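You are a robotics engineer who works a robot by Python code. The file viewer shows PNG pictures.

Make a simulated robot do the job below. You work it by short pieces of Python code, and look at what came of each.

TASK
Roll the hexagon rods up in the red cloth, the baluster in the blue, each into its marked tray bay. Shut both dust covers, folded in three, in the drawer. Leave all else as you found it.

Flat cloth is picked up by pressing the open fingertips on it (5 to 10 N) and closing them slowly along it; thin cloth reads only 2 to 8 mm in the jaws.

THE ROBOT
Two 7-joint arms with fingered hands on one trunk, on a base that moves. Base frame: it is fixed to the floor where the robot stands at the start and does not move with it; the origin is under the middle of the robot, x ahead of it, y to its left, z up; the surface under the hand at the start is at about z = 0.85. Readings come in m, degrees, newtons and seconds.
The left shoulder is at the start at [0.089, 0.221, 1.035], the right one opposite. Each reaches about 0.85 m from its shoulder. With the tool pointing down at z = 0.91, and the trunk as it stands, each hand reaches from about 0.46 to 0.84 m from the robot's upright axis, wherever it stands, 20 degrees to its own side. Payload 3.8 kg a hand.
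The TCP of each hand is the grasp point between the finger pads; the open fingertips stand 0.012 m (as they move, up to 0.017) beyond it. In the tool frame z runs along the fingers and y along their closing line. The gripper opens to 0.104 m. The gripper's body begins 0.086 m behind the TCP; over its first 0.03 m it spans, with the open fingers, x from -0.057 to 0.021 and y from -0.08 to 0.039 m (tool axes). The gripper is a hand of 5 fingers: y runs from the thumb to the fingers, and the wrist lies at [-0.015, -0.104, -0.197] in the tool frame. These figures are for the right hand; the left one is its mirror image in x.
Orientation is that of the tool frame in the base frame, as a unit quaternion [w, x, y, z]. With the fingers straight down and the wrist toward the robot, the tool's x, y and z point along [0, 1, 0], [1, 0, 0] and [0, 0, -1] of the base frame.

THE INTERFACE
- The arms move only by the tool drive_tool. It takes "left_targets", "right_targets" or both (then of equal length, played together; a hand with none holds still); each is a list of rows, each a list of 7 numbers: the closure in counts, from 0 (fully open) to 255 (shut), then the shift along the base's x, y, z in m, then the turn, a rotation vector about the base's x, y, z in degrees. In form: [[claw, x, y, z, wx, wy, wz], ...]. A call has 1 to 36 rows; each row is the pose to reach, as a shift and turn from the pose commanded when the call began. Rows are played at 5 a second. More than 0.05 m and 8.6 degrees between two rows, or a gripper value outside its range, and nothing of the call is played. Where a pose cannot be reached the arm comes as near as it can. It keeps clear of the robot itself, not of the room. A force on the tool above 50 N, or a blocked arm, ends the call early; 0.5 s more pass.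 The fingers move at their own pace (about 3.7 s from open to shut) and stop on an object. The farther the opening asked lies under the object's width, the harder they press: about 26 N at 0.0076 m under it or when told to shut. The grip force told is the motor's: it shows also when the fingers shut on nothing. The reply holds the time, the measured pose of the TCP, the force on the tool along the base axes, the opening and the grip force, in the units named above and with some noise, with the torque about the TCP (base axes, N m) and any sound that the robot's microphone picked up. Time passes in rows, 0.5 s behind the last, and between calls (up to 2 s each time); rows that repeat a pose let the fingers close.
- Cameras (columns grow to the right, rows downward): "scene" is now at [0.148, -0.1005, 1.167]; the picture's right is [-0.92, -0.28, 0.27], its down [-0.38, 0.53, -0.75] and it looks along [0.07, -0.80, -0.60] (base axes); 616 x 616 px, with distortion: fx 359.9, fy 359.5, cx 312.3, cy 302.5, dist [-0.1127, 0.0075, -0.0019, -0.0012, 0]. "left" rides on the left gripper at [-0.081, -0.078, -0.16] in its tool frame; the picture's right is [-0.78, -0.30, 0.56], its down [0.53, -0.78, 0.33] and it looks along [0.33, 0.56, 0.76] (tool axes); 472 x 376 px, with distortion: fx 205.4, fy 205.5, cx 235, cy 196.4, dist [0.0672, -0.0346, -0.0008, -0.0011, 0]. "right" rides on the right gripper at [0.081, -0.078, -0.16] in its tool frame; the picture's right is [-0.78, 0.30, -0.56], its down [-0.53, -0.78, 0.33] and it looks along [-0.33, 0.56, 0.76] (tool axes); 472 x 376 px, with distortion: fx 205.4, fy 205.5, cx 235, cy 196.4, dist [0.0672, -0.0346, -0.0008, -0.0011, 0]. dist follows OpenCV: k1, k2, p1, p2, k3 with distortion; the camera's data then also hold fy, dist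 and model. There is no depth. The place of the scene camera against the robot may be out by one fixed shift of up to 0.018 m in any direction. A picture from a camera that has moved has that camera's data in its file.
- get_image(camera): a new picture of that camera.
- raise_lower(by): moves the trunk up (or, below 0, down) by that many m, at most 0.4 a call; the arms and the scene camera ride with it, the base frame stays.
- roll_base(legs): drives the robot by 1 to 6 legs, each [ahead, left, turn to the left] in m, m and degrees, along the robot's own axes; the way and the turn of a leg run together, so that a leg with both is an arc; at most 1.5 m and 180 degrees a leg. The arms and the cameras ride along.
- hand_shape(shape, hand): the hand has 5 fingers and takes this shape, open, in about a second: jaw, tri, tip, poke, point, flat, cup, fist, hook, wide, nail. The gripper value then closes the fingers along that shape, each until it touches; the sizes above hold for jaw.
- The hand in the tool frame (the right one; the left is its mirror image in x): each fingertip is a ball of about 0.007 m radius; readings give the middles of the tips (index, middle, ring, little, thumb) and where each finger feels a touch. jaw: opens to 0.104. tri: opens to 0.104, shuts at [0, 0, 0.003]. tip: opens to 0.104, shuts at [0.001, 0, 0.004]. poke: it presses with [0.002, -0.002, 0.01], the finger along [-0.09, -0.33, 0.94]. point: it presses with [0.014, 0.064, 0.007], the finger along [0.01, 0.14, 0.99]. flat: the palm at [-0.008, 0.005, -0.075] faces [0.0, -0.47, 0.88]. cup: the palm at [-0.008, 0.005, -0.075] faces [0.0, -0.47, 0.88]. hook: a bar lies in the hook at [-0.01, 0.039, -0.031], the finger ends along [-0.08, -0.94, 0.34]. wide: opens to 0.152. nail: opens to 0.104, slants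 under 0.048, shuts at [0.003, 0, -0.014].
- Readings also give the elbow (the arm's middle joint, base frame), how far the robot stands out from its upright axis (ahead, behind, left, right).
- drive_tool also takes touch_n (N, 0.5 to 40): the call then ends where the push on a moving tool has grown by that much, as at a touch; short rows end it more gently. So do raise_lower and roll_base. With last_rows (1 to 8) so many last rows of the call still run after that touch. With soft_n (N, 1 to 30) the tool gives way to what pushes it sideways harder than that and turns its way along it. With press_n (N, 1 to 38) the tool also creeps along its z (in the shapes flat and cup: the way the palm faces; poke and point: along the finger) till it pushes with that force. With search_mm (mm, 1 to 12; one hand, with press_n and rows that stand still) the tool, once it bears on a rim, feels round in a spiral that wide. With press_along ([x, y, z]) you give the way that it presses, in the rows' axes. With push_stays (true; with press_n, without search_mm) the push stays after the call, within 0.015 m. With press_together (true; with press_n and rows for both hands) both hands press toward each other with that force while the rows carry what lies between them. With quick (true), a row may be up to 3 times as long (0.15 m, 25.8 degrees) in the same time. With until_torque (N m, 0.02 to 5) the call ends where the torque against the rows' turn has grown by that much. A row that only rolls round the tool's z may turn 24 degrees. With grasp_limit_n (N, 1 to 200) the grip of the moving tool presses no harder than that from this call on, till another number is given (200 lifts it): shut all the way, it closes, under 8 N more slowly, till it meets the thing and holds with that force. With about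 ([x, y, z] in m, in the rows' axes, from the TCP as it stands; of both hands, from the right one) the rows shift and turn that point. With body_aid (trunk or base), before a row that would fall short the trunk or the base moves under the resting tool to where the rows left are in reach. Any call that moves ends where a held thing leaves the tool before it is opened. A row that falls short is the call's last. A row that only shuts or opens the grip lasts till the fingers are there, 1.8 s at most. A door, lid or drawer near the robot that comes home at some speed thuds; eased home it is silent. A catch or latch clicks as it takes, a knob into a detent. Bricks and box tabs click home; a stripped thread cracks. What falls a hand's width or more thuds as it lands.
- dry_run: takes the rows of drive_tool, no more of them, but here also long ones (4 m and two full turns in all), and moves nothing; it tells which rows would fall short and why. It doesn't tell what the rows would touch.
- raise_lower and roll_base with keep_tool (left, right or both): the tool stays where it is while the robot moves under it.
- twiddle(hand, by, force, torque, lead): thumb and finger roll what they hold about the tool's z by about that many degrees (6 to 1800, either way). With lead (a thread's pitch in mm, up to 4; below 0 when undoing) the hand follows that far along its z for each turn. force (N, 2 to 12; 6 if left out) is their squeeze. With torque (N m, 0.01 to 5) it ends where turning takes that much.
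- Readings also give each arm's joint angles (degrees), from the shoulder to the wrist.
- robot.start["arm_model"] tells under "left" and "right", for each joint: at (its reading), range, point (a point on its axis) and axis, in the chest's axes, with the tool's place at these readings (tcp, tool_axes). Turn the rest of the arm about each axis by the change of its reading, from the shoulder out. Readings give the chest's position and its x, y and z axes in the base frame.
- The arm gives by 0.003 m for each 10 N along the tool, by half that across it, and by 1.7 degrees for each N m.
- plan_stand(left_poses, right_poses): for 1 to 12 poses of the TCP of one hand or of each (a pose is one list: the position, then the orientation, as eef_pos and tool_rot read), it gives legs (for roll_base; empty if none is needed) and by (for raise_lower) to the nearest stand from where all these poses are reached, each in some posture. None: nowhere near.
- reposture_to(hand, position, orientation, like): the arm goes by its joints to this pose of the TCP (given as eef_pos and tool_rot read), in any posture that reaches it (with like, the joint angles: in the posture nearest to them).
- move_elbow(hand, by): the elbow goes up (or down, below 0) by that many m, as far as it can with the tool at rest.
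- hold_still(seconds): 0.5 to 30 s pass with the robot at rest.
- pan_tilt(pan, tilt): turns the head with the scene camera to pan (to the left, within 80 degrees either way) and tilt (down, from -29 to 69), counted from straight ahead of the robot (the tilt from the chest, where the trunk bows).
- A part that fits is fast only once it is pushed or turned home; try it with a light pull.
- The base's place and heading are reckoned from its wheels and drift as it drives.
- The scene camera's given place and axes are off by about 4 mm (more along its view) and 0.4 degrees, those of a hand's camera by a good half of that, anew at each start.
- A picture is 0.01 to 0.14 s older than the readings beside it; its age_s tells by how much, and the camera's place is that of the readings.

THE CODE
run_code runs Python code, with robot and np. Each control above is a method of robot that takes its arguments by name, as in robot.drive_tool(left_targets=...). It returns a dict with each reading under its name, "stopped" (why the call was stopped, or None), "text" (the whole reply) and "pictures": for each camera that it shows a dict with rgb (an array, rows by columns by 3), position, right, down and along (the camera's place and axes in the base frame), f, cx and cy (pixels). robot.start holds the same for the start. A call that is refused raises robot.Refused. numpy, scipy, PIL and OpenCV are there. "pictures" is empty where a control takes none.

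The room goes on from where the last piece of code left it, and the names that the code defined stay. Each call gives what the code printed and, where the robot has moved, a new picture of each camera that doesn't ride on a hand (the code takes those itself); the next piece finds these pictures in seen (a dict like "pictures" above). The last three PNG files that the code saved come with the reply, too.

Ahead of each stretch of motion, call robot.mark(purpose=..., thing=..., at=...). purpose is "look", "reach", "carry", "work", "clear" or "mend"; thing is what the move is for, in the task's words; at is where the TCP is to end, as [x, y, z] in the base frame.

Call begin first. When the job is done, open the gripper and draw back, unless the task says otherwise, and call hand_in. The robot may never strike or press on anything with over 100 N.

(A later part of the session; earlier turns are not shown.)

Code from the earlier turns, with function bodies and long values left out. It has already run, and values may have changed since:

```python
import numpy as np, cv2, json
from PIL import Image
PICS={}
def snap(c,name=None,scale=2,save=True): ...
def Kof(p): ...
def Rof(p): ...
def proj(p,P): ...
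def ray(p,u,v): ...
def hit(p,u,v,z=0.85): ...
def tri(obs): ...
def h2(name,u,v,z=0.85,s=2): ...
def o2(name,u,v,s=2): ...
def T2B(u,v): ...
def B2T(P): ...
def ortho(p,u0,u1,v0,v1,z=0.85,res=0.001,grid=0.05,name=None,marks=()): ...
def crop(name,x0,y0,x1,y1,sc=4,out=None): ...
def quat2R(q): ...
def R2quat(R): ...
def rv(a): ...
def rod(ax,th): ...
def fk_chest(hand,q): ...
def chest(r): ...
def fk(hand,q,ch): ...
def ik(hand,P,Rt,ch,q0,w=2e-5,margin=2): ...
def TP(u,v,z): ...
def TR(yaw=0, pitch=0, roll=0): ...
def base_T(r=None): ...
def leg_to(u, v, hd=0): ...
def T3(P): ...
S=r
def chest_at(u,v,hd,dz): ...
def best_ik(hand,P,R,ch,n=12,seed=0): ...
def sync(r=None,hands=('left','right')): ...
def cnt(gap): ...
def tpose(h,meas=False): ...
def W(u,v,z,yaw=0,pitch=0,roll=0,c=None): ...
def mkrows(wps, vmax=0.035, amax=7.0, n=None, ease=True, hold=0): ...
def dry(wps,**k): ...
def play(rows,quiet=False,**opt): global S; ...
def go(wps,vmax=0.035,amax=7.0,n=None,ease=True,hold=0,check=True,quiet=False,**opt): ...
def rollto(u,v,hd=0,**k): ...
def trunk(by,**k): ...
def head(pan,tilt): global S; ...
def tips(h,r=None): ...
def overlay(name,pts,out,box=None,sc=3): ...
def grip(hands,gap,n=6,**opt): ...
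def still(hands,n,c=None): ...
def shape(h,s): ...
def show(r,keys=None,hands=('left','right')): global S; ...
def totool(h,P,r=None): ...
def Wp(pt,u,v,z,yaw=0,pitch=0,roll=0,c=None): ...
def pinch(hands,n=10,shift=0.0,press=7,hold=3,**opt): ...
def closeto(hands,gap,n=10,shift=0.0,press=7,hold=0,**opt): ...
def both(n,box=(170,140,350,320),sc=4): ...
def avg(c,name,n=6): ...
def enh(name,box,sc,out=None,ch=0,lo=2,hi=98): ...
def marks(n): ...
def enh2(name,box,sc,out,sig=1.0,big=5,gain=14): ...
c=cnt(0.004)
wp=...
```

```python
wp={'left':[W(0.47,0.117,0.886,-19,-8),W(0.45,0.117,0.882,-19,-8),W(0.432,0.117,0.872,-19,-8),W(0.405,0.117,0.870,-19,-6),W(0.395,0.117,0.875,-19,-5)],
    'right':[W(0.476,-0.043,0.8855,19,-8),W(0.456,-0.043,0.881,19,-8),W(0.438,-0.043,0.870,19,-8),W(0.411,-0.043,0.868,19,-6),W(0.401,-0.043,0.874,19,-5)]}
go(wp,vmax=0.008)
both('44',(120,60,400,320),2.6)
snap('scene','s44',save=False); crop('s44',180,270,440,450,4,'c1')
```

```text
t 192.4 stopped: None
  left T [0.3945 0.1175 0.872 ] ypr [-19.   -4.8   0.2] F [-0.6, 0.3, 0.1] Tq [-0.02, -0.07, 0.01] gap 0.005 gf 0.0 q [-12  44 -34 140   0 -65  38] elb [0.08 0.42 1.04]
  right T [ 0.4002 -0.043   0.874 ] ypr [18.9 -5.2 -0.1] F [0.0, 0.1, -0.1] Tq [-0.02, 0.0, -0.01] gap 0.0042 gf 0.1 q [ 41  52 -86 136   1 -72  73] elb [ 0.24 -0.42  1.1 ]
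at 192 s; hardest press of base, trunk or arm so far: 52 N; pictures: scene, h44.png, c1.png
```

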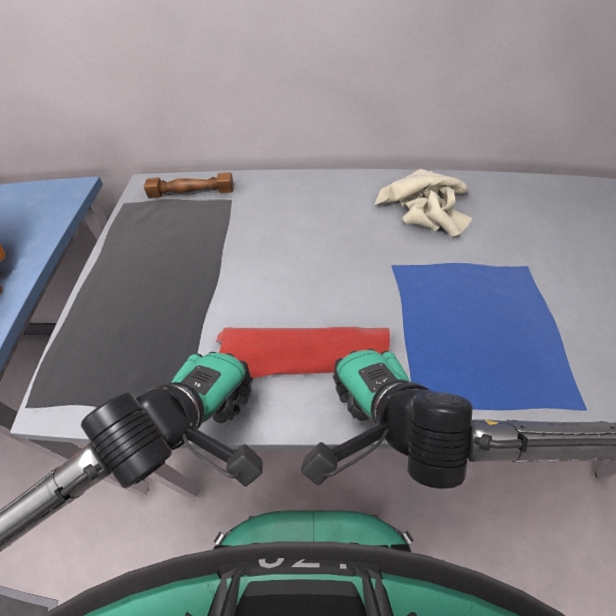

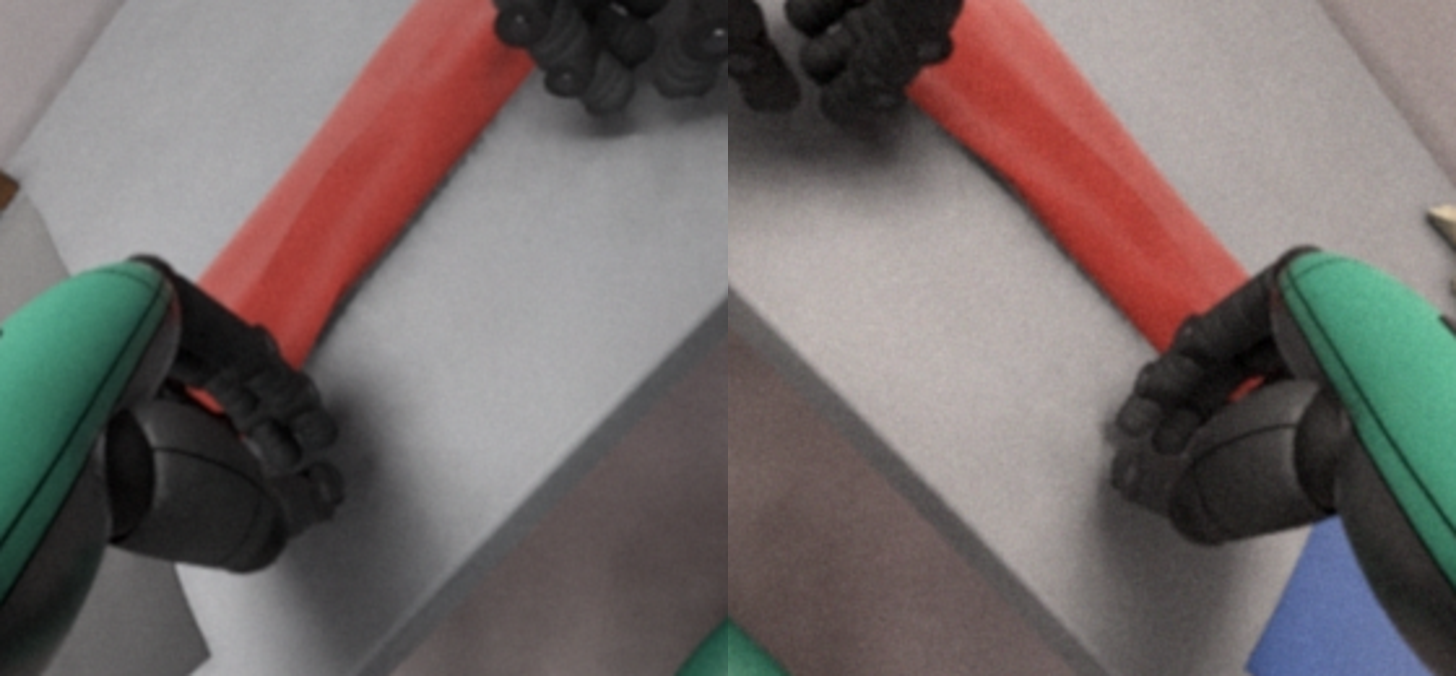

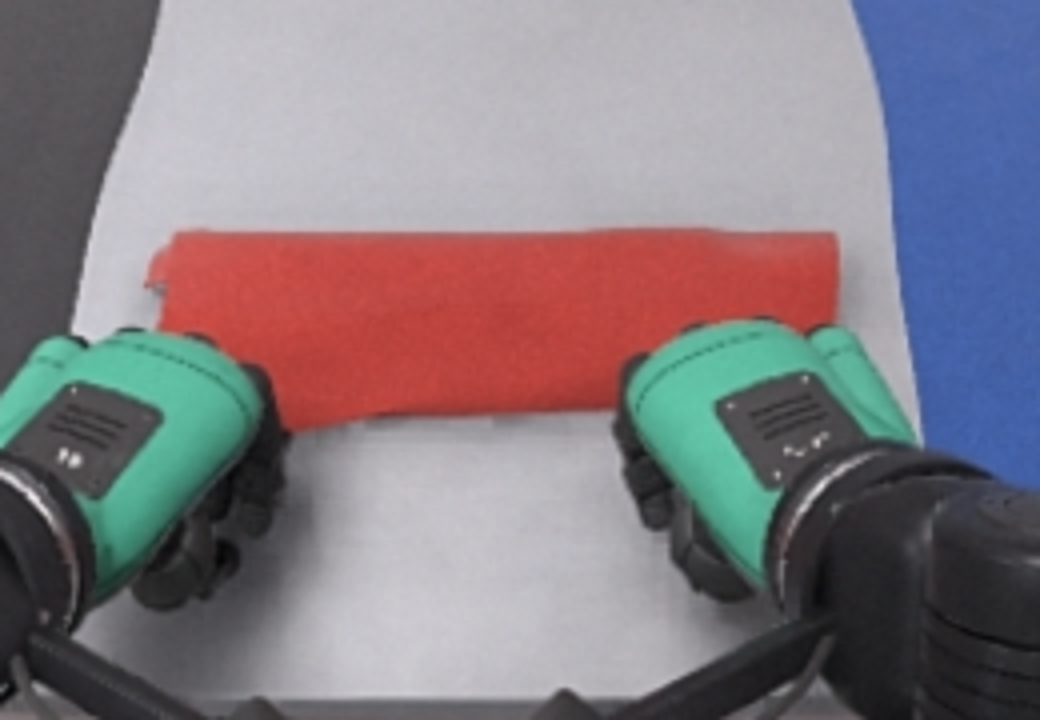

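```python
def px(name,x,y,box,sc): return (PICS[name],box[0]+(x+.5)/sc-.5,box[1]+(y+.5)/sc-.5)
def hitT(o,z): return T3(hit(*o,z))
for x,y in [(262,285),(295,220),(335,160),(385,115),(440,60)]: print('L hem',hitT(px('l44',x,y,(120,60),2.6),0.877))
for x,y in [(1190,250),(1150,190),(1100,135),(1050,105),(1000,60)]: print('R hem',hitT(px('r44',x-728,y,(72,60),2.6),0.877))
for x,y in [(310,350),(350,285),(430,195),(520,80)]: print('L crest',hitT(px('l44',x,y,(120,60),2.6),0.859))
for x,y in [(1165,350),(1090,275),(1020,190),(920,100)]: print('R crest',hitT(px('r44',x-728,y,(72,60),2.6),0.859))
for x,y in [(205,275),(300,150),(410,10)]: print('L front',hitT(px('l44',x,y,(120,60),2.6),0.872))
avg('left','l44',6); avg('right','r44',6)
a=enh('l44',(180,20,400,220),3.2,ch=1); b=enh('r44',(72,20,292,220),3.2,ch=1); Image.fromarray(np.hstack([a,b])).save('c1.png')
```

```text
L hem [0.4726 0.0858 0.877 ]
L hem [0.4846 0.0542 0.877 ]
L hem [0.4902 0.0223 0.877 ]
L hem [ 0.4827 -0.0046  0.877 ]
L hem [ 0.4774 -0.034   0.877 ]
R hem [0.4974 0.0013 0.877 ]
R hem [0.5034 0.0348 0.877 ]
R hem [0.5005 0.0677 0.877 ]
R hem [0.4859 0.088  0.877 ]
R hem [0.4792 0.1125 0.877 ]
L crest [0.441  0.0928 0.859 ]
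L crest [0.4486 0.0604 0.859 ]
L crest [0.4476 0.0109 0.859 ]
L crest [ 0.4516 -0.046   0.859 ]
R crest [ 0.4585 -0.025   0.859 ]
R crest [0.4538 0.0219 0.859 ]
R crest [0.4556 0.0678 0.859 ]
R crest [0.4463 0.1162 0.859 ]
L front [0.5209 0.1038 0.872 ]
L front [0.5257 0.0245 0.872 ]
L front [ 0.5273 -0.0582  0.872 ]
at 192 s; hardest press of base, trunk or arm so far: 52 N; pictures: c1.png
```

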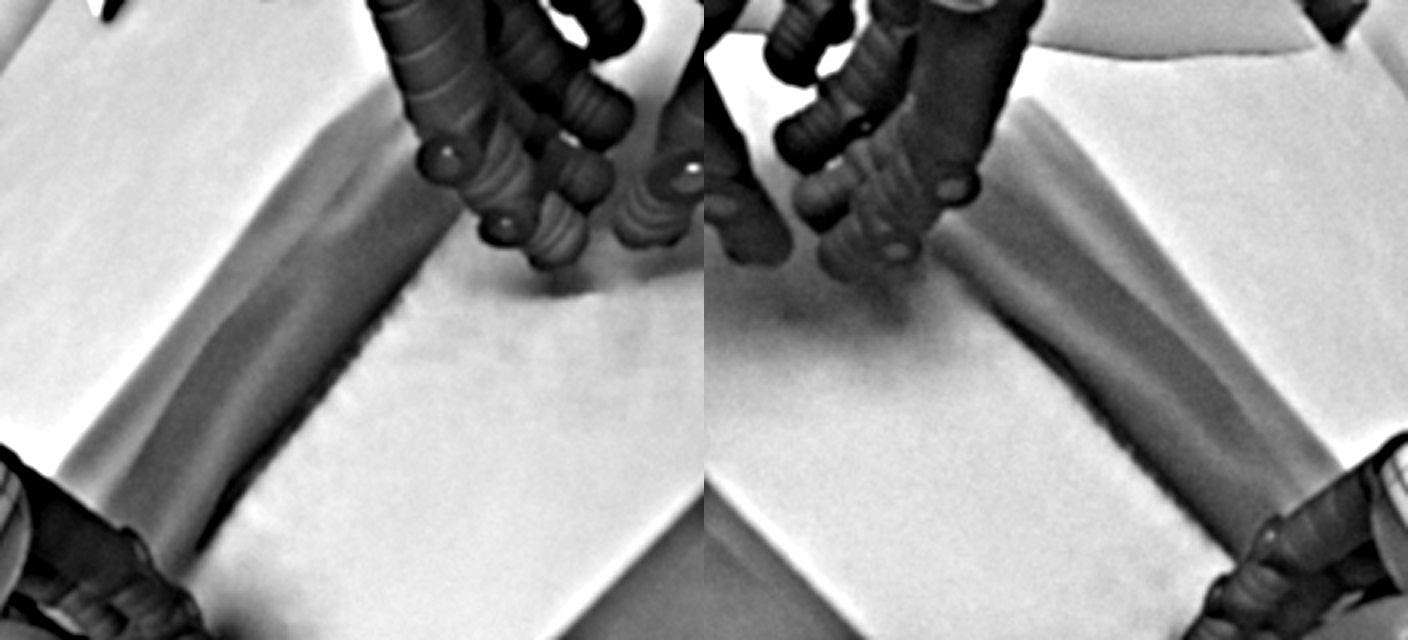

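```python
robot.mark(purpose='work',thing='smooth the red cloth round the rods',at=TP(0.40,0.03,0.866).tolist())
wp={'left':[W(0.40,0.15,0.90,-15,-3),W(0.45,0.25,0.95,-5,0),W(0.48,0.28,0.97,0,0)],
    'right':[W(0.41,-0.03,0.898,15,-3),W(0.465,0.022,0.908,3,0),W(0.481,0.035,0.89,0,0)]}
go(wp,vmax=0.025,amax=5,quiet=True)
r=play(still('right',6),press_n=3)
snap('right','r45')
```

```text
Traceback (most recent call last):
  File "code62", line 5, in <module>
    go(wp,vmax=0.025,amax=5,quiet=True)
    ~~^^^^^^^^^^^^^^^^^^^^^^^^^^^^^^^^^
  File "code11", line 62, in go
    if not d['text'].startswith('every row is in reach'): raise RuntimeError(d['text'])
                                                          ^^^^^^^^^^^^^^^^^^^^^^^^^^^^^
RuntimeError: left hand would fall short: row 4, 5 (row 4: joint 4 at its end (1 is at the shoulder); short by 0.012 m and 1.0 degrees; another posture of the arm reaches the last pose; with body_aid the robot looks for a place from which the rows are in reach)
left fingertips at the last pose, as now bent (base frame): [[0.537, 0.159, 0.963], [0.541, 0.176, 0.963], [0.545, 0.192, 0.967], [0.551, 0.206, 0.979], [0.52, 0.169, 0.964]]
right fingertips at the last pose, as now bent (base frame): [[0.486, -0.068, 0.886], [0.482, -0.085, 0.887], [0.479, -0.102, 0.89], [0.478, -0.117, 0.902], [0.466, -0.07, 0.887]]
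at 192 s; hardest press of base, trunk or arm so far: 52 N; pictures: scene
```

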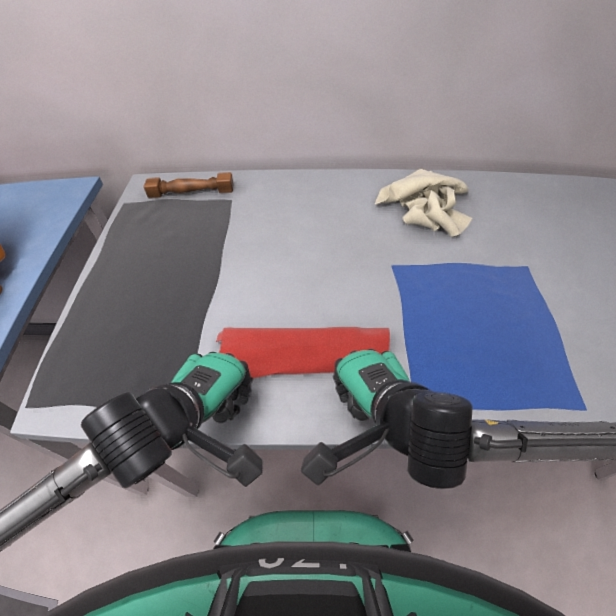

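```python
wp={'left':[W(0.415,0.135,0.90,-16,0),W(0.48,0.25,0.95,-5,3),W(0.52,0.28,0.97,0,3)],
    'right':[W(0.41,-0.03,0.898,15,-3),W(0.465,0.022,0.908,3,0),W(0.481,0.035,0.89,0,0)]}
go(wp,vmax=0.025,amax=5,quiet=True)
r=play(still('right',6),press_n=3)
snap('right','r45')
```

```text
t 196.9 stopped: None
  right T [0.4799 0.0351 0.8829] ypr [-0.1 -0.1 -0.1] F [0.2, 0.1, 0.2] Tq [-0.02, 0.04, -0.01] gap 0.0042 gf 0.0 q [ 46  24 -78 113  11 -91  79] elb [ 0.31 -0.3   1.06]
  > right_mean force: [0.16, 0.21, 0.16]
at 197 s; hardest press of base, trunk or arm so far: 52 N; pictures: scene, r45.png
```

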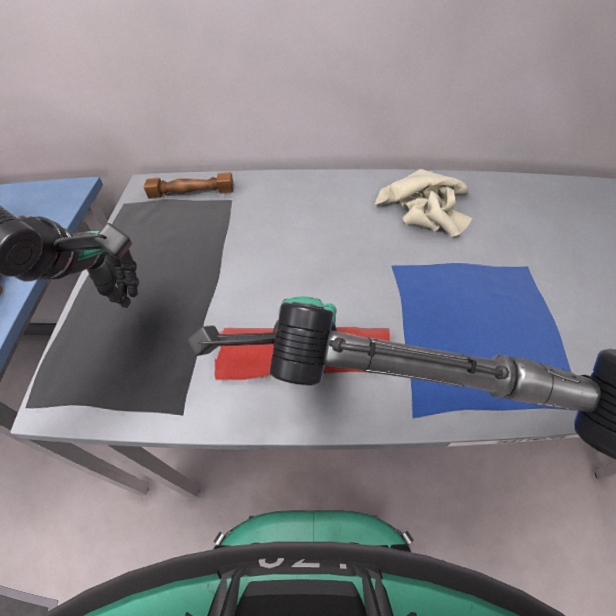

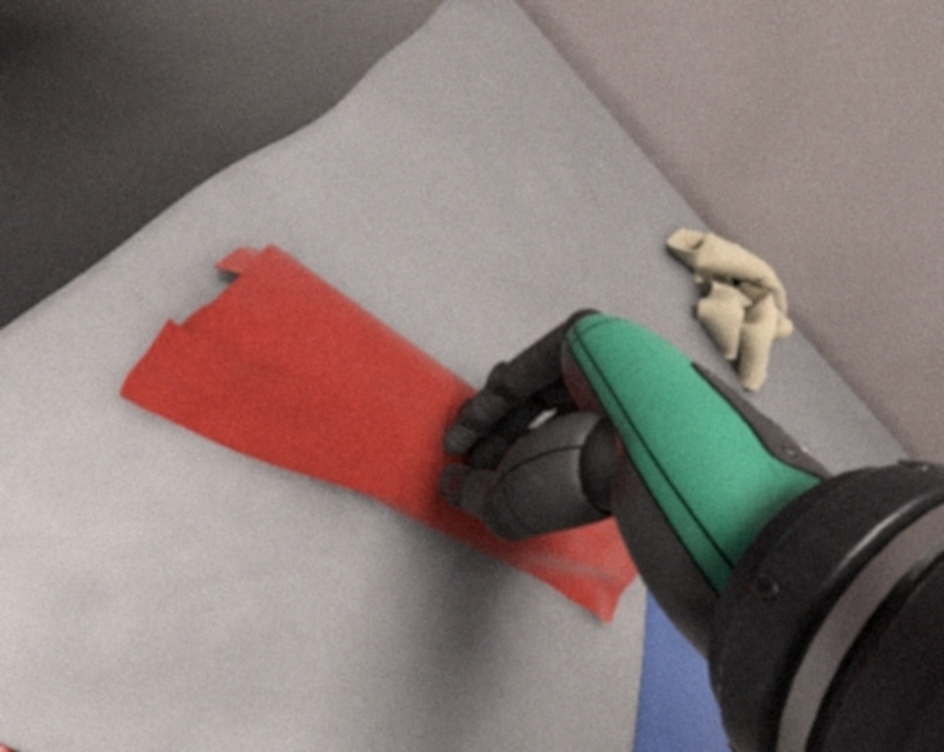

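```python
r=play(still('right',4),press_n=3)
z=tpose('right')[0][2]
go({'right':[W(0.465,0.035,z-0.001,0,-2),W(0.448,0.035,z-0.010,0,-5),W(0.432,0.035,0.8645,0,-5)]},n=14,ease=False,press_n=2.5)
snap('right','r46')
```

```text
t 198.0 stopped: None
  right T [0.4806 0.0354 0.8805] ypr [-0.1 -0.3 -0.1] F [0.3, -0.4, 3.9] Tq [-0.01, 0.0, 0.0] gap 0.0045 gf 0.1 q [ 46  24 -78 113  11 -90  79] elb [ 0.31 -0.3   1.06]
  > right_mean force: [0.06, 0.02, 1.88]
t 201.3 stopped: None
  right T [0.4329 0.0353 0.8637] ypr [-0.2 -4.8  0.1] F [1.5, -0.4, 5.7] Tq [0.03, 0.05, 0.0] gap 0.0039 gf 0.1 q [ 41  26 -84 119  -1 -93  85] elb [ 0.28 -0.31  1.04]
  > right_touch: [-, -, -, -, [0.0028, -0.0101, 0.0123]]
at 201 s; hardest press of base, trunk or arm so far: 52 N; pictures: scene, r46.png
```

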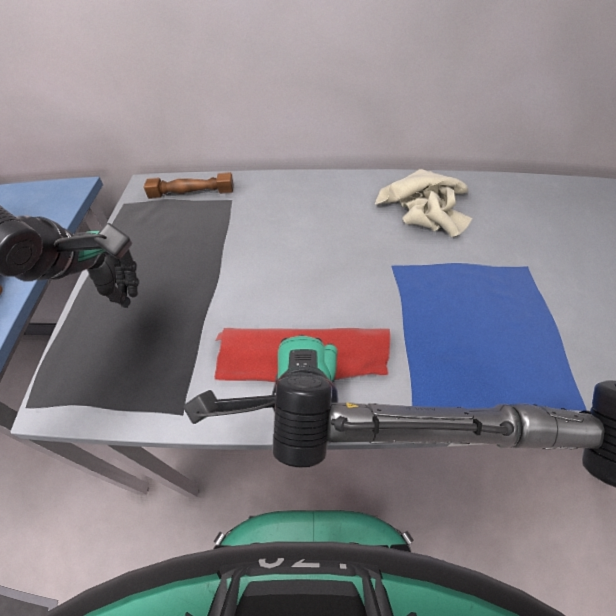

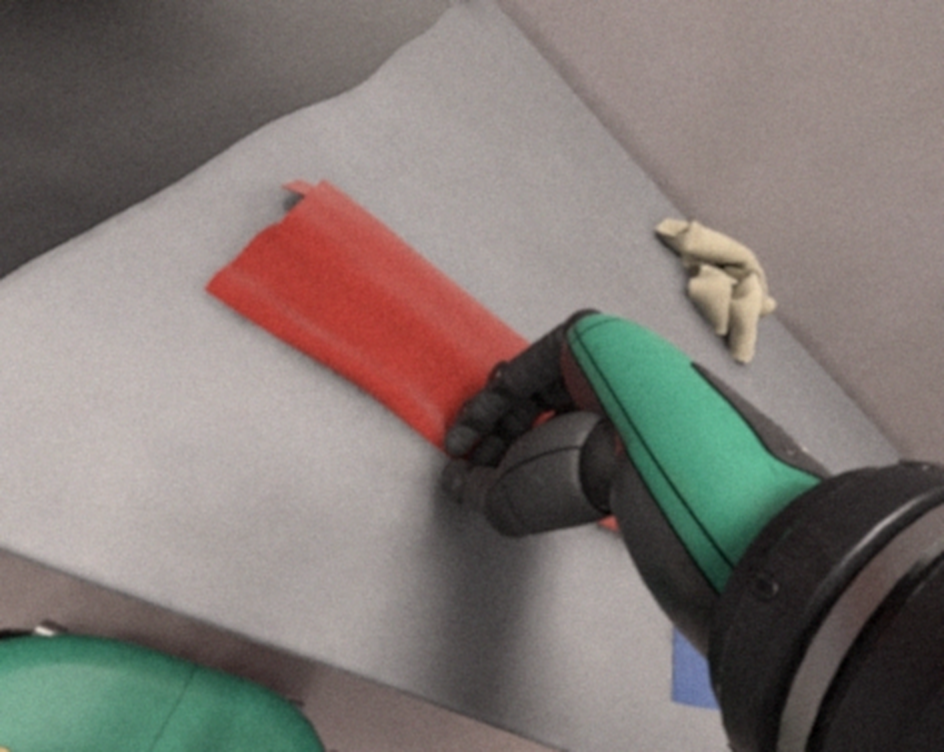

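```python
go({'right':[W(0.428,0.035,0.875,0,-5),W(0.44,0.035,0.905,0,-3,c=cnt(0.02))]},vmax=0.015,quiet=True)
avg('right','r47',6)
go({'right':[W(0.515,0.036,0.905,0,-2,c=cnt(0.066))]},n=8,quiet=True)
avg('right','r48',6); avg('scene','s48',4)
a=enh('r47',(80,60,330,290),2.8,ch=1); b=enh('r48',(40,100,290,330),2.8,ch=1); Image.fromarray(np.hstack([a,b])).save('c1.png')
a=crop('r47',80,60,330,290,2.8); b=crop('r48',40,100,290,330,2.8); Image.fromarray(np.hstack([a,b])).save('c2.png')
crop('s48',180,270,440,450,4,'c3')
```

```text
at 205 s; hardest press of base, trunk or arm so far: 52 N; pictures: scene, c1.png, c2.png, c3.png
```

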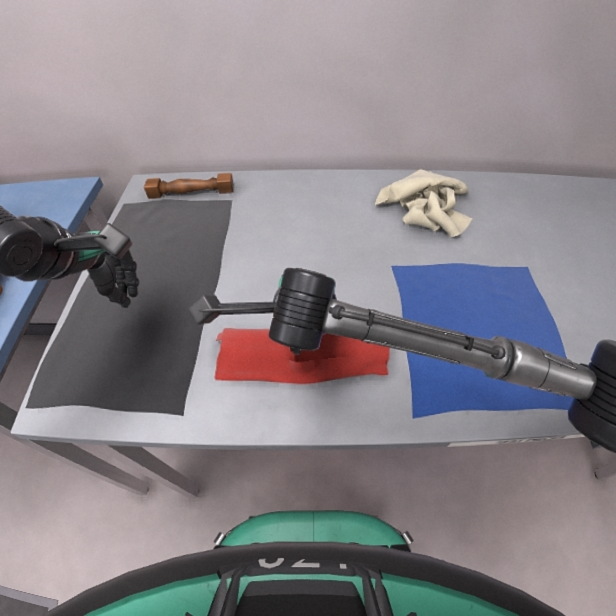

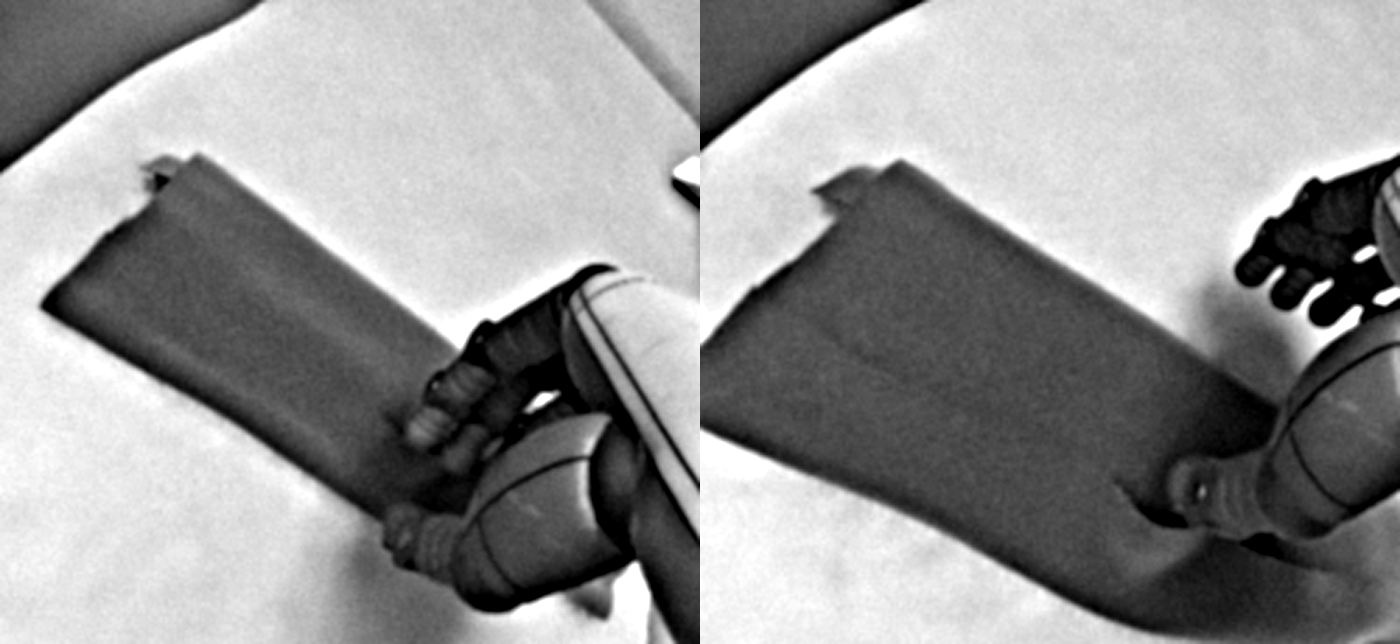

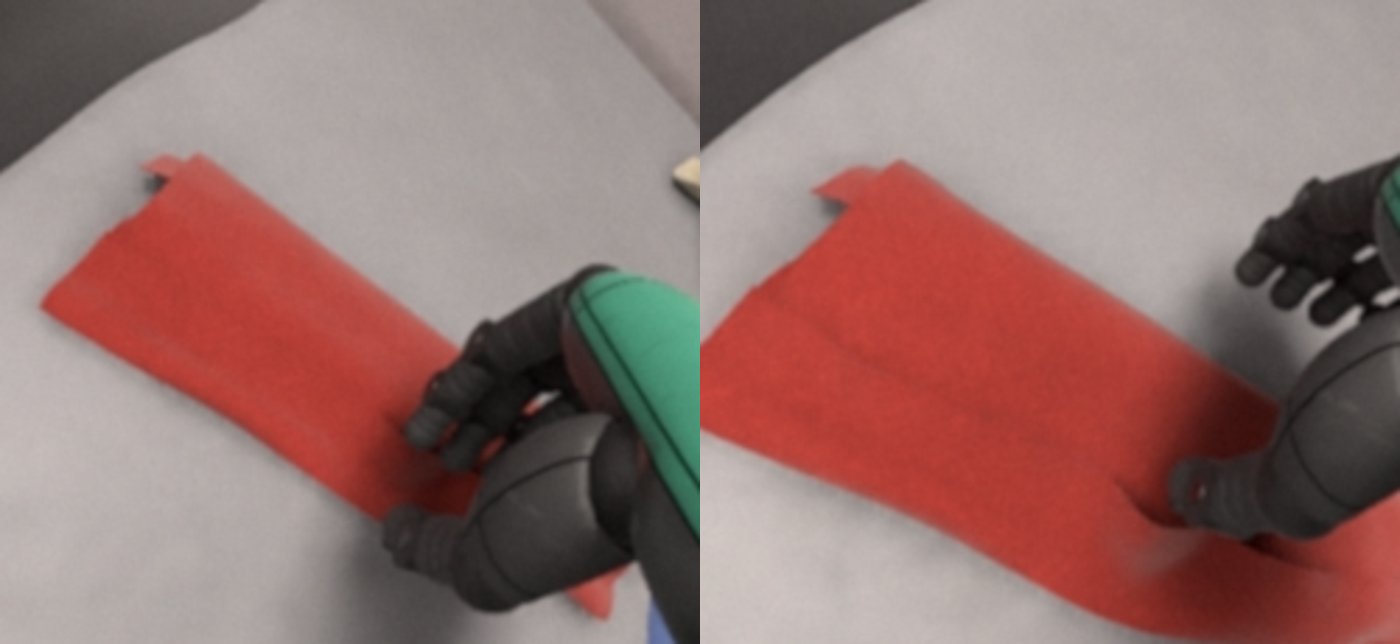

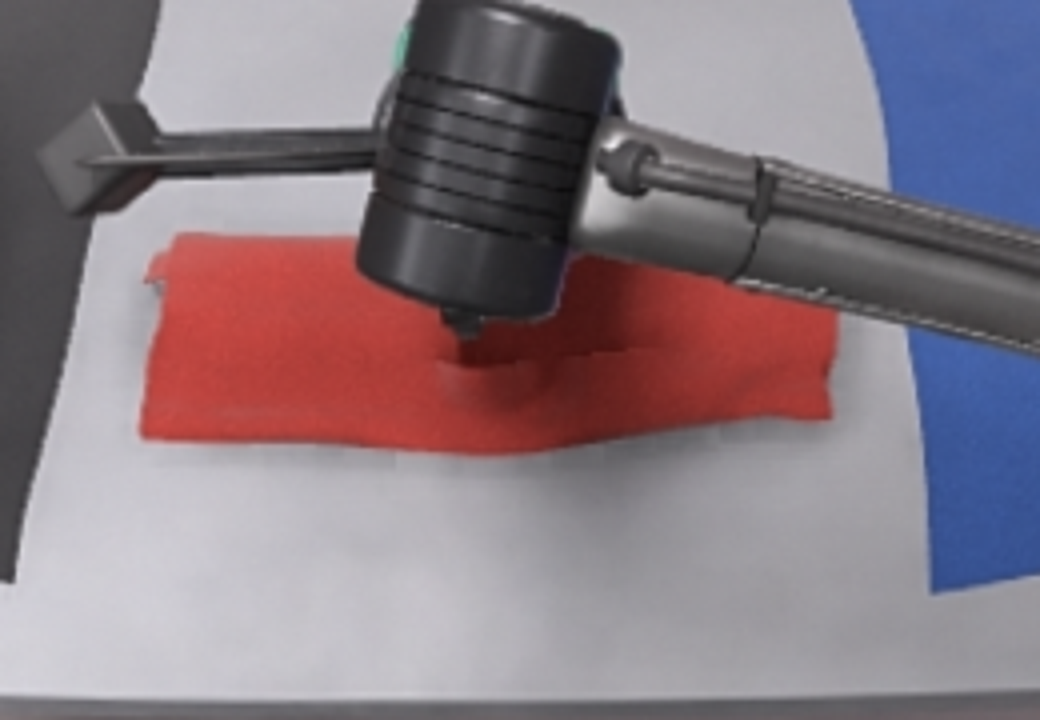

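```python
X,e=tri([px('s48',470,366,(180,270),4),px('r48',460,522,(40,100),2.8)]); print(T3(X),e)
X,e=tri([px('s48',436,360,(180,270),4),px('r48',414,480,(40,100),2.8)]); print(T3(X),e)
for x,y in [(200,160),(400,285),(560,390)]: print('front',hitT(px('r48',x,y,(40,100),2.8),0.866))
for x,y in [(0,430),(230,525),(430,628)]: print('crest',hitT(px('r48',x,y,(40,100),2.8),0.858))
for x,y in [(130,335),(300,420)]: print('hem edge',hitT(px('r48',x,y,(40,100),2.8),0.868))
print(np.array([T3(t) for t in tips('right')]))
```

```text
[0.4646 0.0368 0.8774] [0.004298968376792564, 0.004298968376792614]
[0.4738 0.0512 0.8636] [0.003539075014261625, 0.0035390750142617533]
front [0.5365 0.1607 0.866 ]
front [0.5355 0.0852 0.866 ]
front [0.5331 0.0062 0.866 ]
crest [0.4467 0.152  0.858 ]
crest [0.4462 0.0923 0.858 ]
crest [0.4409 0.0222 0.858 ]
hem edge [0.4777 0.1425 0.868 ]
hem edge [0.4769 0.0918 0.868 ]
[[ 0.5534  0.0424  0.8998]
 [ 0.5538  0.0246  0.8999]
 [ 0.5535  0.0075  0.9038]
 [ 0.555  -0.0067  0.9155]
 [ 0.4726  0.0356  0.8976]]
at 205 s; hardest press of base, trunk or arm so far: 52 N; pictures: none, as the robot has not moved
```

```python
go({'right':[W(0.5195,0.036,0.884,0,-1.5)]},vmax=0.01,quiet=True)
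go({'right':[W(0.510,0.036,0.878,0,-1.5,c=cnt(0.069)),W(0.503,0.036,0.868,0,-1.2,c=cnt(0.074)),W(0.492,0.036,0.8675,0,-1,c=cnt(0.09)),W(0.484,0.036,0.872,0,-1,c=0)]},n=14,ease=False)
avg('right','r49',4); avg('scene','s49',3)
crop('r49',20,100,330,376,3,'c2'); crop('s49',180,270,440,450,4,'c3')
```

```text
t 209.0 stopped: None
  right T [0.4828 0.0349 0.8689] ypr [ 0.3 -1.1 -0. ] F [-0.6, 0.6, 0.1] Tq [-0.08, -0.08, -0.05] gap 0.0988 gf 0.0 q [ 43  24 -78 112   8 -88  78] elb [ 0.3  -0.3   1.05]
at 209 s; hardest press of base, trunk or arm so far: 52 N; pictures: scene, c2.png, c3.png
```

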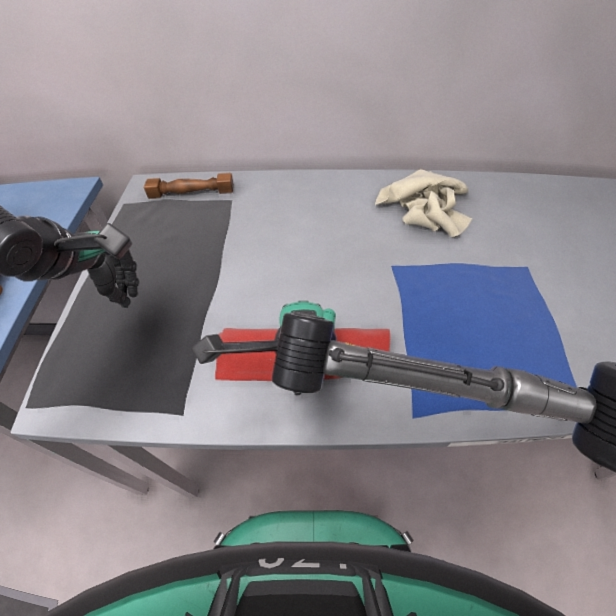

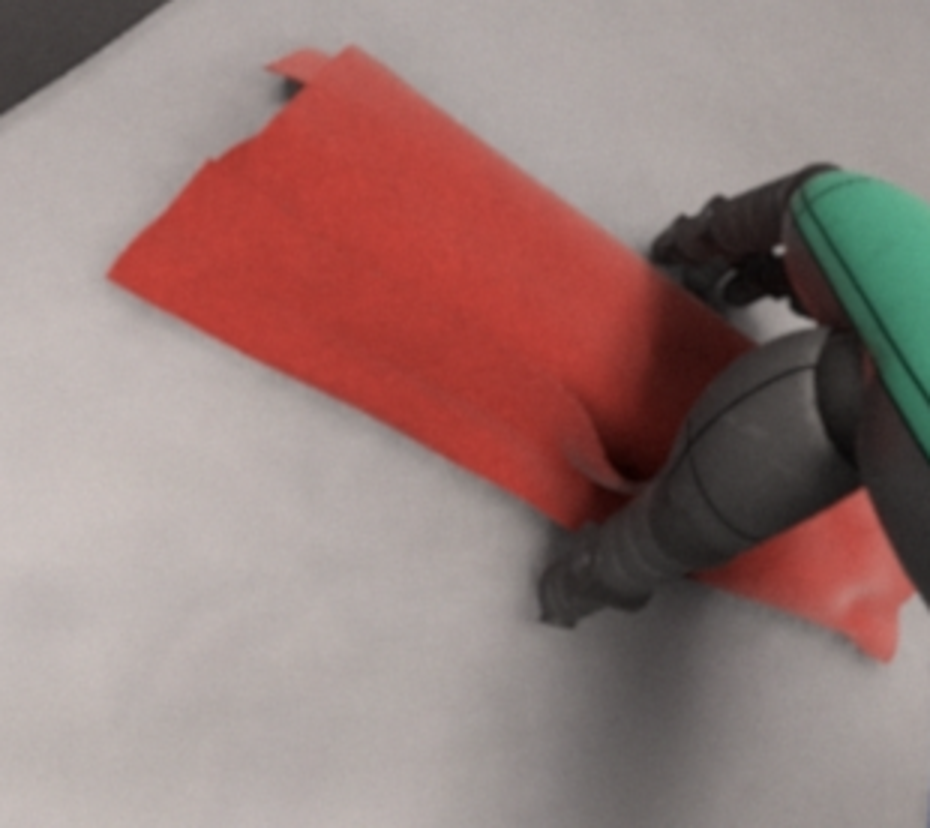

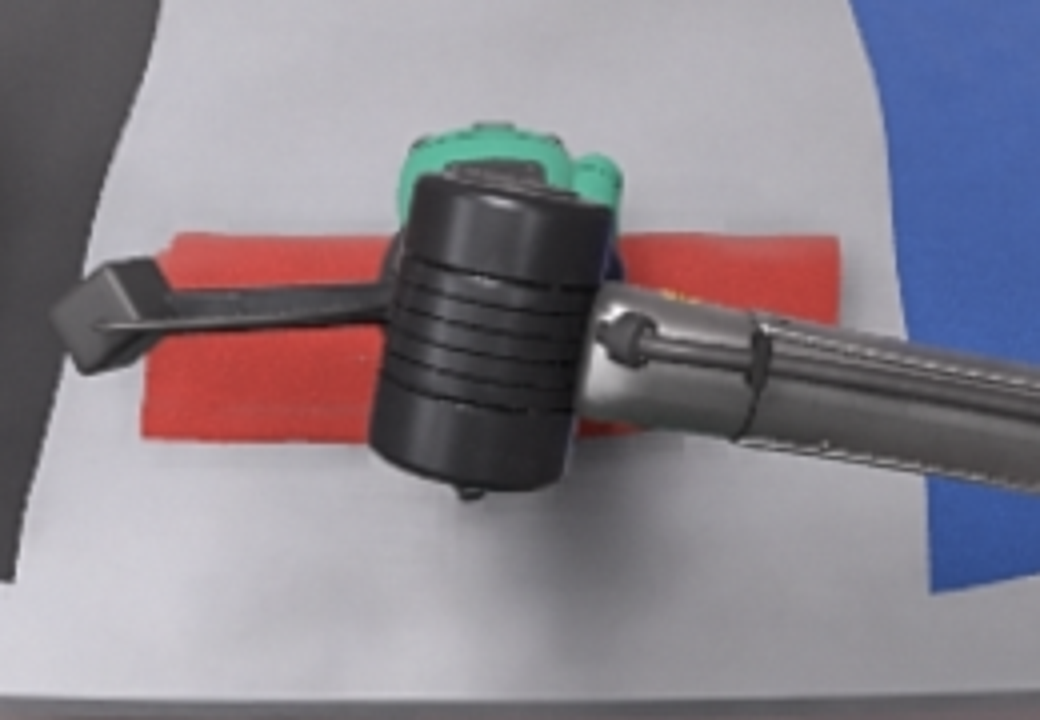

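```python
robot.mark(purpose='reach',thing='red roll',at=TP(0.497,0.04,0.864).tolist())
go({'right':[W(0.488,0.037,0.896,0,-1,c=cnt(0.094)),W(0.511,0.039,0.894,0,-1,c=cnt(0.068))]},n=7,ease=False,quiet=True)
snap('right','r50',save=False)
go({'right':[W(0.508,0.039,0.880,0,-1,c=cnt(0.068)),W(0.503,0.039,0.868,0,-1)]},vmax=0.007,quiet=True)
r=play(still('right',4),press_n=4)
snap('right','r51',save=False)
a=crop('r50',80,100,330,376,2.8); b=crop('r51',80,100,330,376,2.8); Image.fromarray(np.hstack([a,b])).save('c2.png')
```

```text
t 213.6 stopped: None
  right T [0.502  0.0389 0.8638] ypr [ 0.3 -0.7  0.2] F [-0.3, 0.2, 1.5] Tq [-0.02, 0.08, -0.01] gap 0.0661 gf 0.1 q [ 44  23 -77 108   9 -86  77] elb [ 0.3  -0.29  1.05]
  > right_mean force: [0.01, 0.12, 2.49]
at 214 s; hardest press of base, trunk or arm so far: 52 N; pictures: scene, c2.png
```

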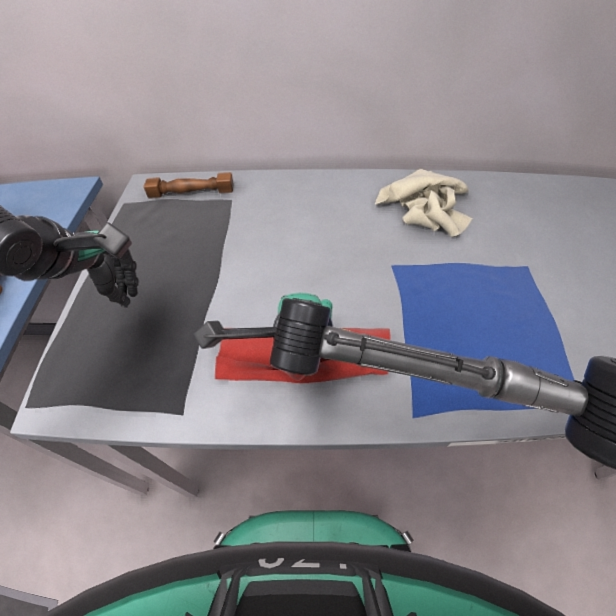

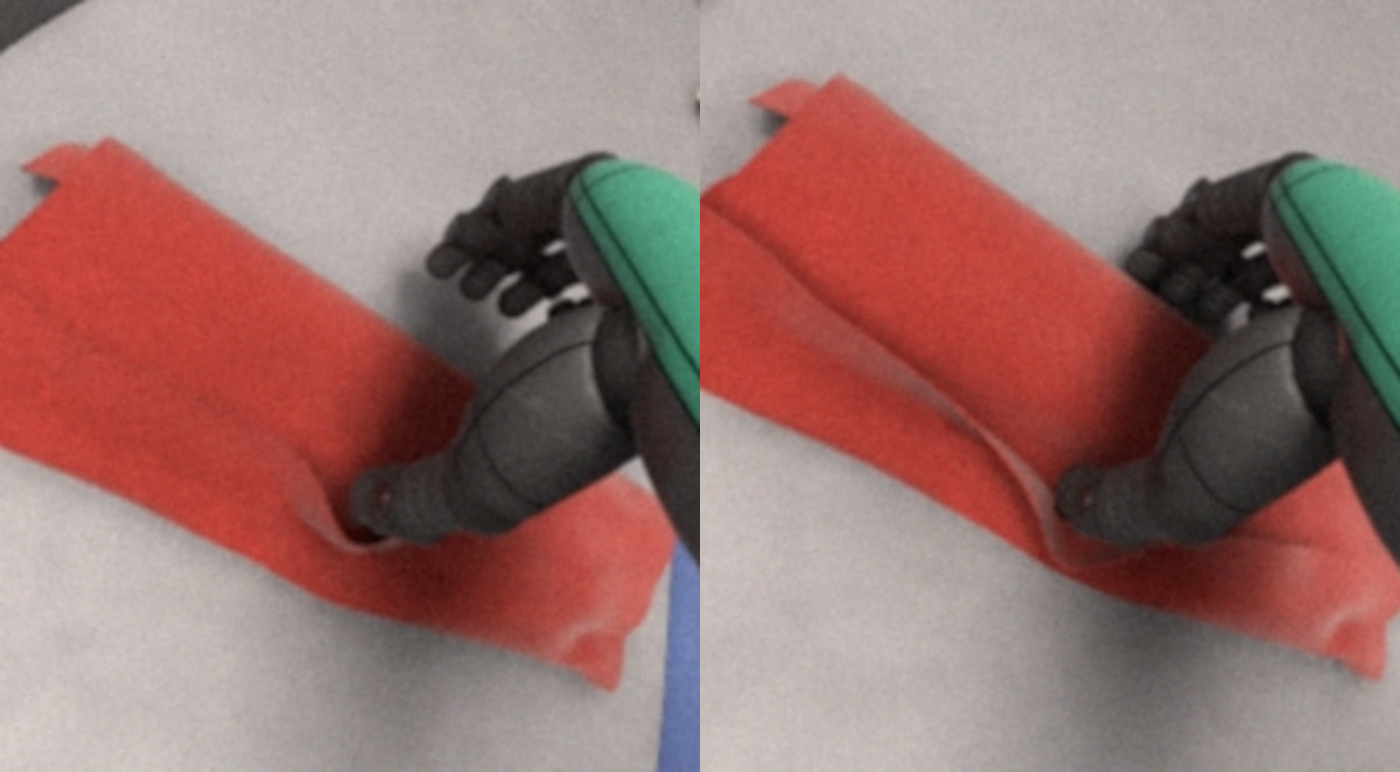

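```python
closeto(['right'],0.045,6,-0.004,4,grasp_limit_n=14)
r=play(still('right',3,255),press_n=4)
print(S['right_fingertips'],tips('right')[:,2])
snap('right','r52'); snap('scene','s52',save=False); crop('s52',180,270,440,450,4,'c3')
```

```text
t 215.5 stopped: None
  right T [0.499  0.0379 0.8645] ypr [ 0.3 -0.7 -0. ] F [1.1, 0.2, 3.3] Tq [-0.09, 0.08, -0.01] gap 0.0496 gf 14.6 q [ 44  23 -77 108   9 -86  77] elb [ 0.3  -0.29  1.05]
  > right_touch: [[0.0062, 0.0266, 0.004], [-0.01, 0.0267, 0.004], -, -, -]
t 216.7 stopped: None
  right T [0.4983 0.038  0.864 ] ypr [ 0.3 -0.8  0.1] F [0.7, 0.0, 5.2] Tq [-0.03, 0.16, 0.01] gap 0.0468 gf 14.1 q [ 44  23 -77 108   9 -86  77] elb [ 0.3  -0.29  1.05]
  > right_mean force: [0.63, 0.22, 4.04]
  > right_touch: [-, -, -, -, [-0.0002, -0.0224, 0.0033]]
[[0.0062, 0.0318, 0.0041], [-0.0111, 0.0323, 0.0038], [-0.0282, 0.0313, 0.0014], [-0.0432, 0.0281, -0.0118], [0.0006, -0.0298, 0.0028]] [0.8604 0.8606 0.863  0.8761 0.8608]
at 217 s; hardest press of base, trunk or arm so far: 52 N; pictures: scene, r52.png, c3.png
```

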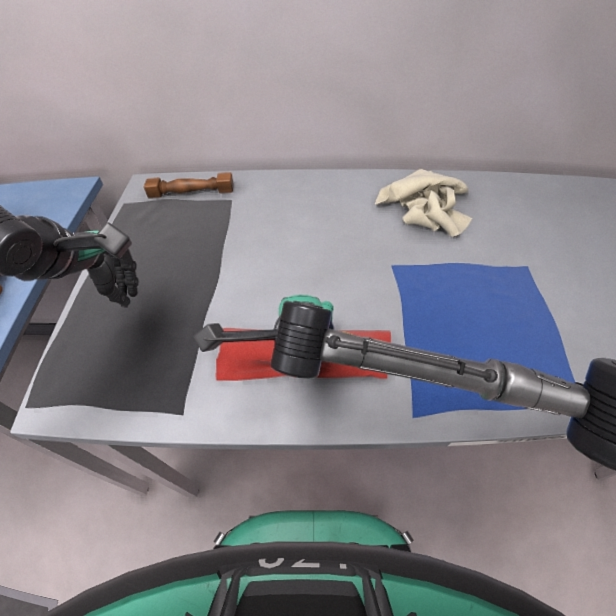

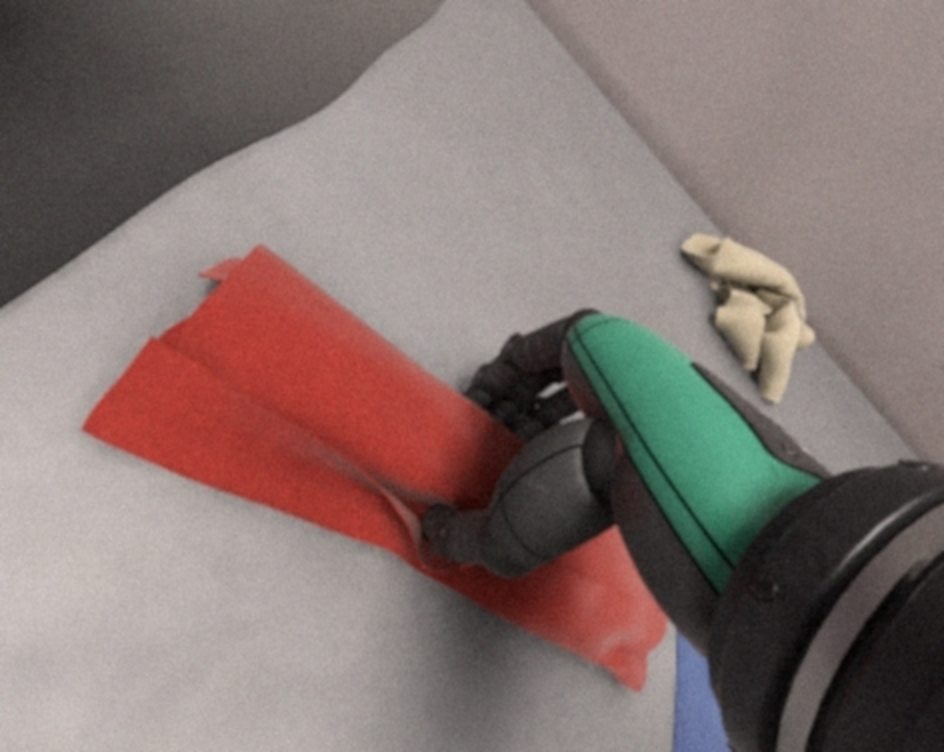

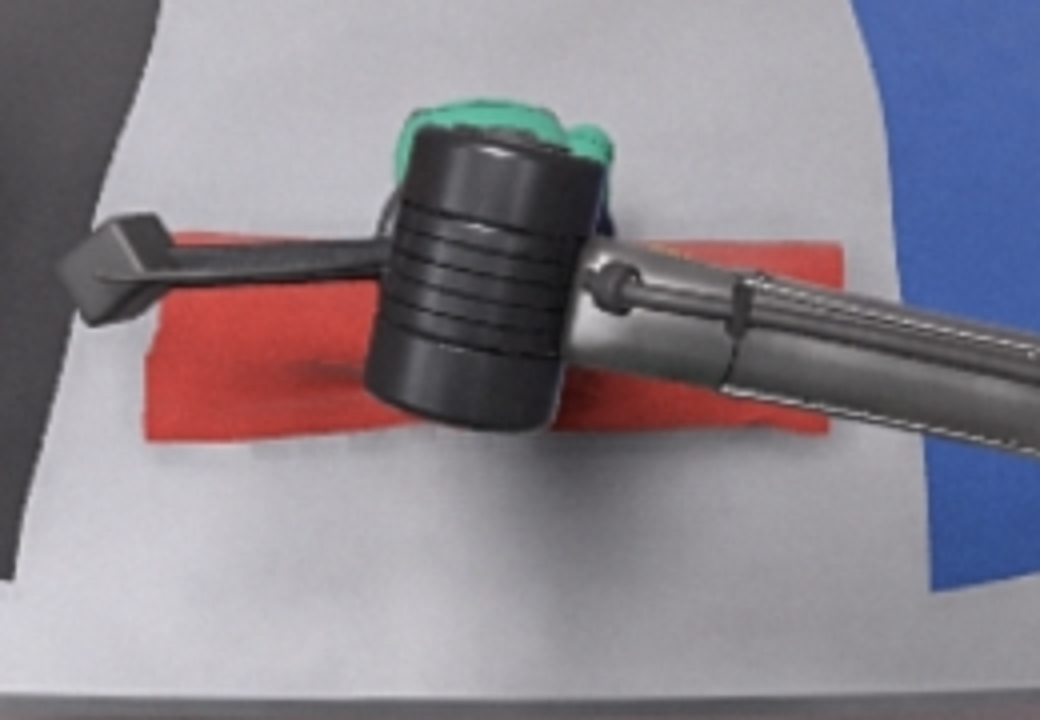

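```python
robot.mark(purpose='carry',thing='red roll to the RODS bay',at=TP(0.61,-0.9,0.875).tolist())
r=go({'right':[W(0.4985,0.038,0.882,0,-0.8)]},n=6,ease=False,hold=3)
print(S['right_fingertips'])
snap('right','r53')
```

```text
t 218.6 stopped: None
  right T [0.4984 0.0382 0.8811] ypr [-0.2 -0.8  0.1] F [0.2, 0.2, -3.2] Tq [-0.04, 0.03, -0.01] gap 0.0456 gf 13.7 q [ 45  23 -76 110  10 -89  77] elb [ 0.3  -0.29  1.06]
  > right_mean force: [-0.03, 0.21, -3.21]
  > right_touch: [-, -, -, -, [0.0009, -0.0229, 0.0034]]
[[0.0062, 0.0318, 0.0041], [-0.0121, 0.0313, 0.004], [-0.0282, 0.0281, -0.0002], [-0.043, 0.0273, -0.0116], [0.0012, -0.0309, 0.0034]]
at 219 s; hardest press of base, trunk or arm so far: 52 N; pictures: scene, r53.png
```

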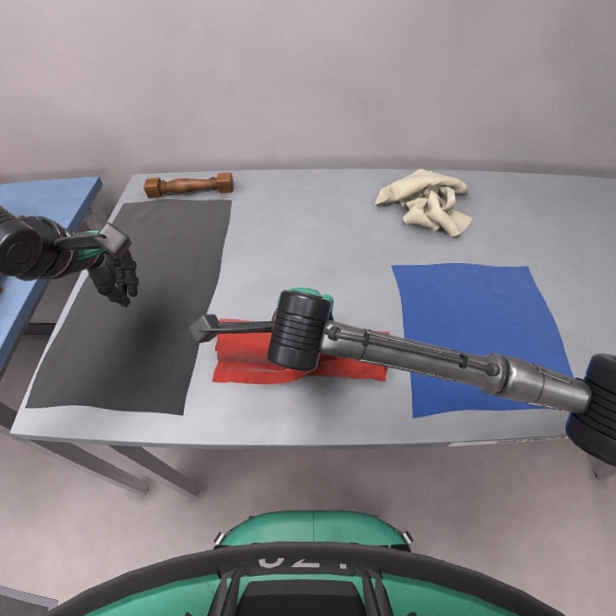

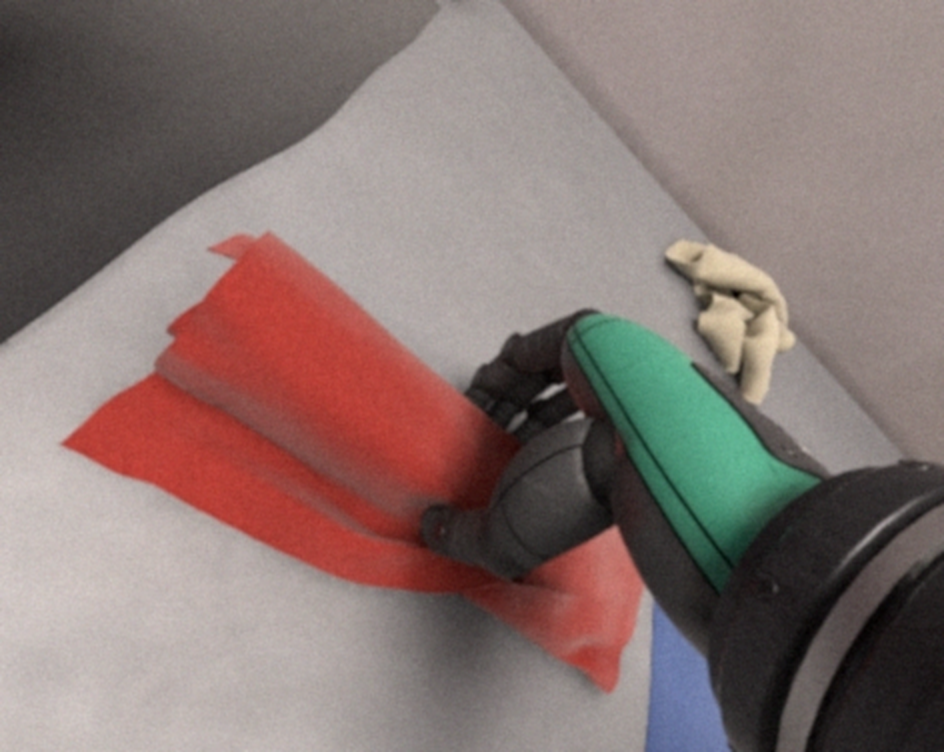

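```python
snap('scene','s53',save=False)
r=go({'right':[W(0.4985,0.038,0.897,0,-0.8)]},n=5,ease=False,hold=4)
print(S['right_fingertips'])
snap('right','r54'); snap('scene','s54',save=False)
Image.fromarray(np.vstack([crop('s52',190,300,420,400,4),crop('s53',190,300,420,400,4),crop('s54',190,300,420,400,4)])).save('c1.png')
```

```text
t 221.0 stopped: None
  right T [0.4985 0.0388 0.8969] ypr [-0.2 -1.   0.1] F [0.2, 0.3, -0.3] Tq [-0.04, -0.01, -0.02] gap 0.035 gf 13.7 q [ 45  23 -74 112  11 -91  76] elb [ 0.31 -0.29  1.06]
  > right_mean force: [-0.03, 0.23, -2.65]
[[0.0056, 0.0209, 0.0026], [-0.0107, 0.0242, 0.0026], [-0.0281, 0.0221, 0.0], [-0.043, 0.0273, -0.0116], [0.0018, -0.0117, -0.0002]]
at 222 s; hardest press of base, trunk or arm so far: 52 N; pictures: scene, r54.png, c1.png
```

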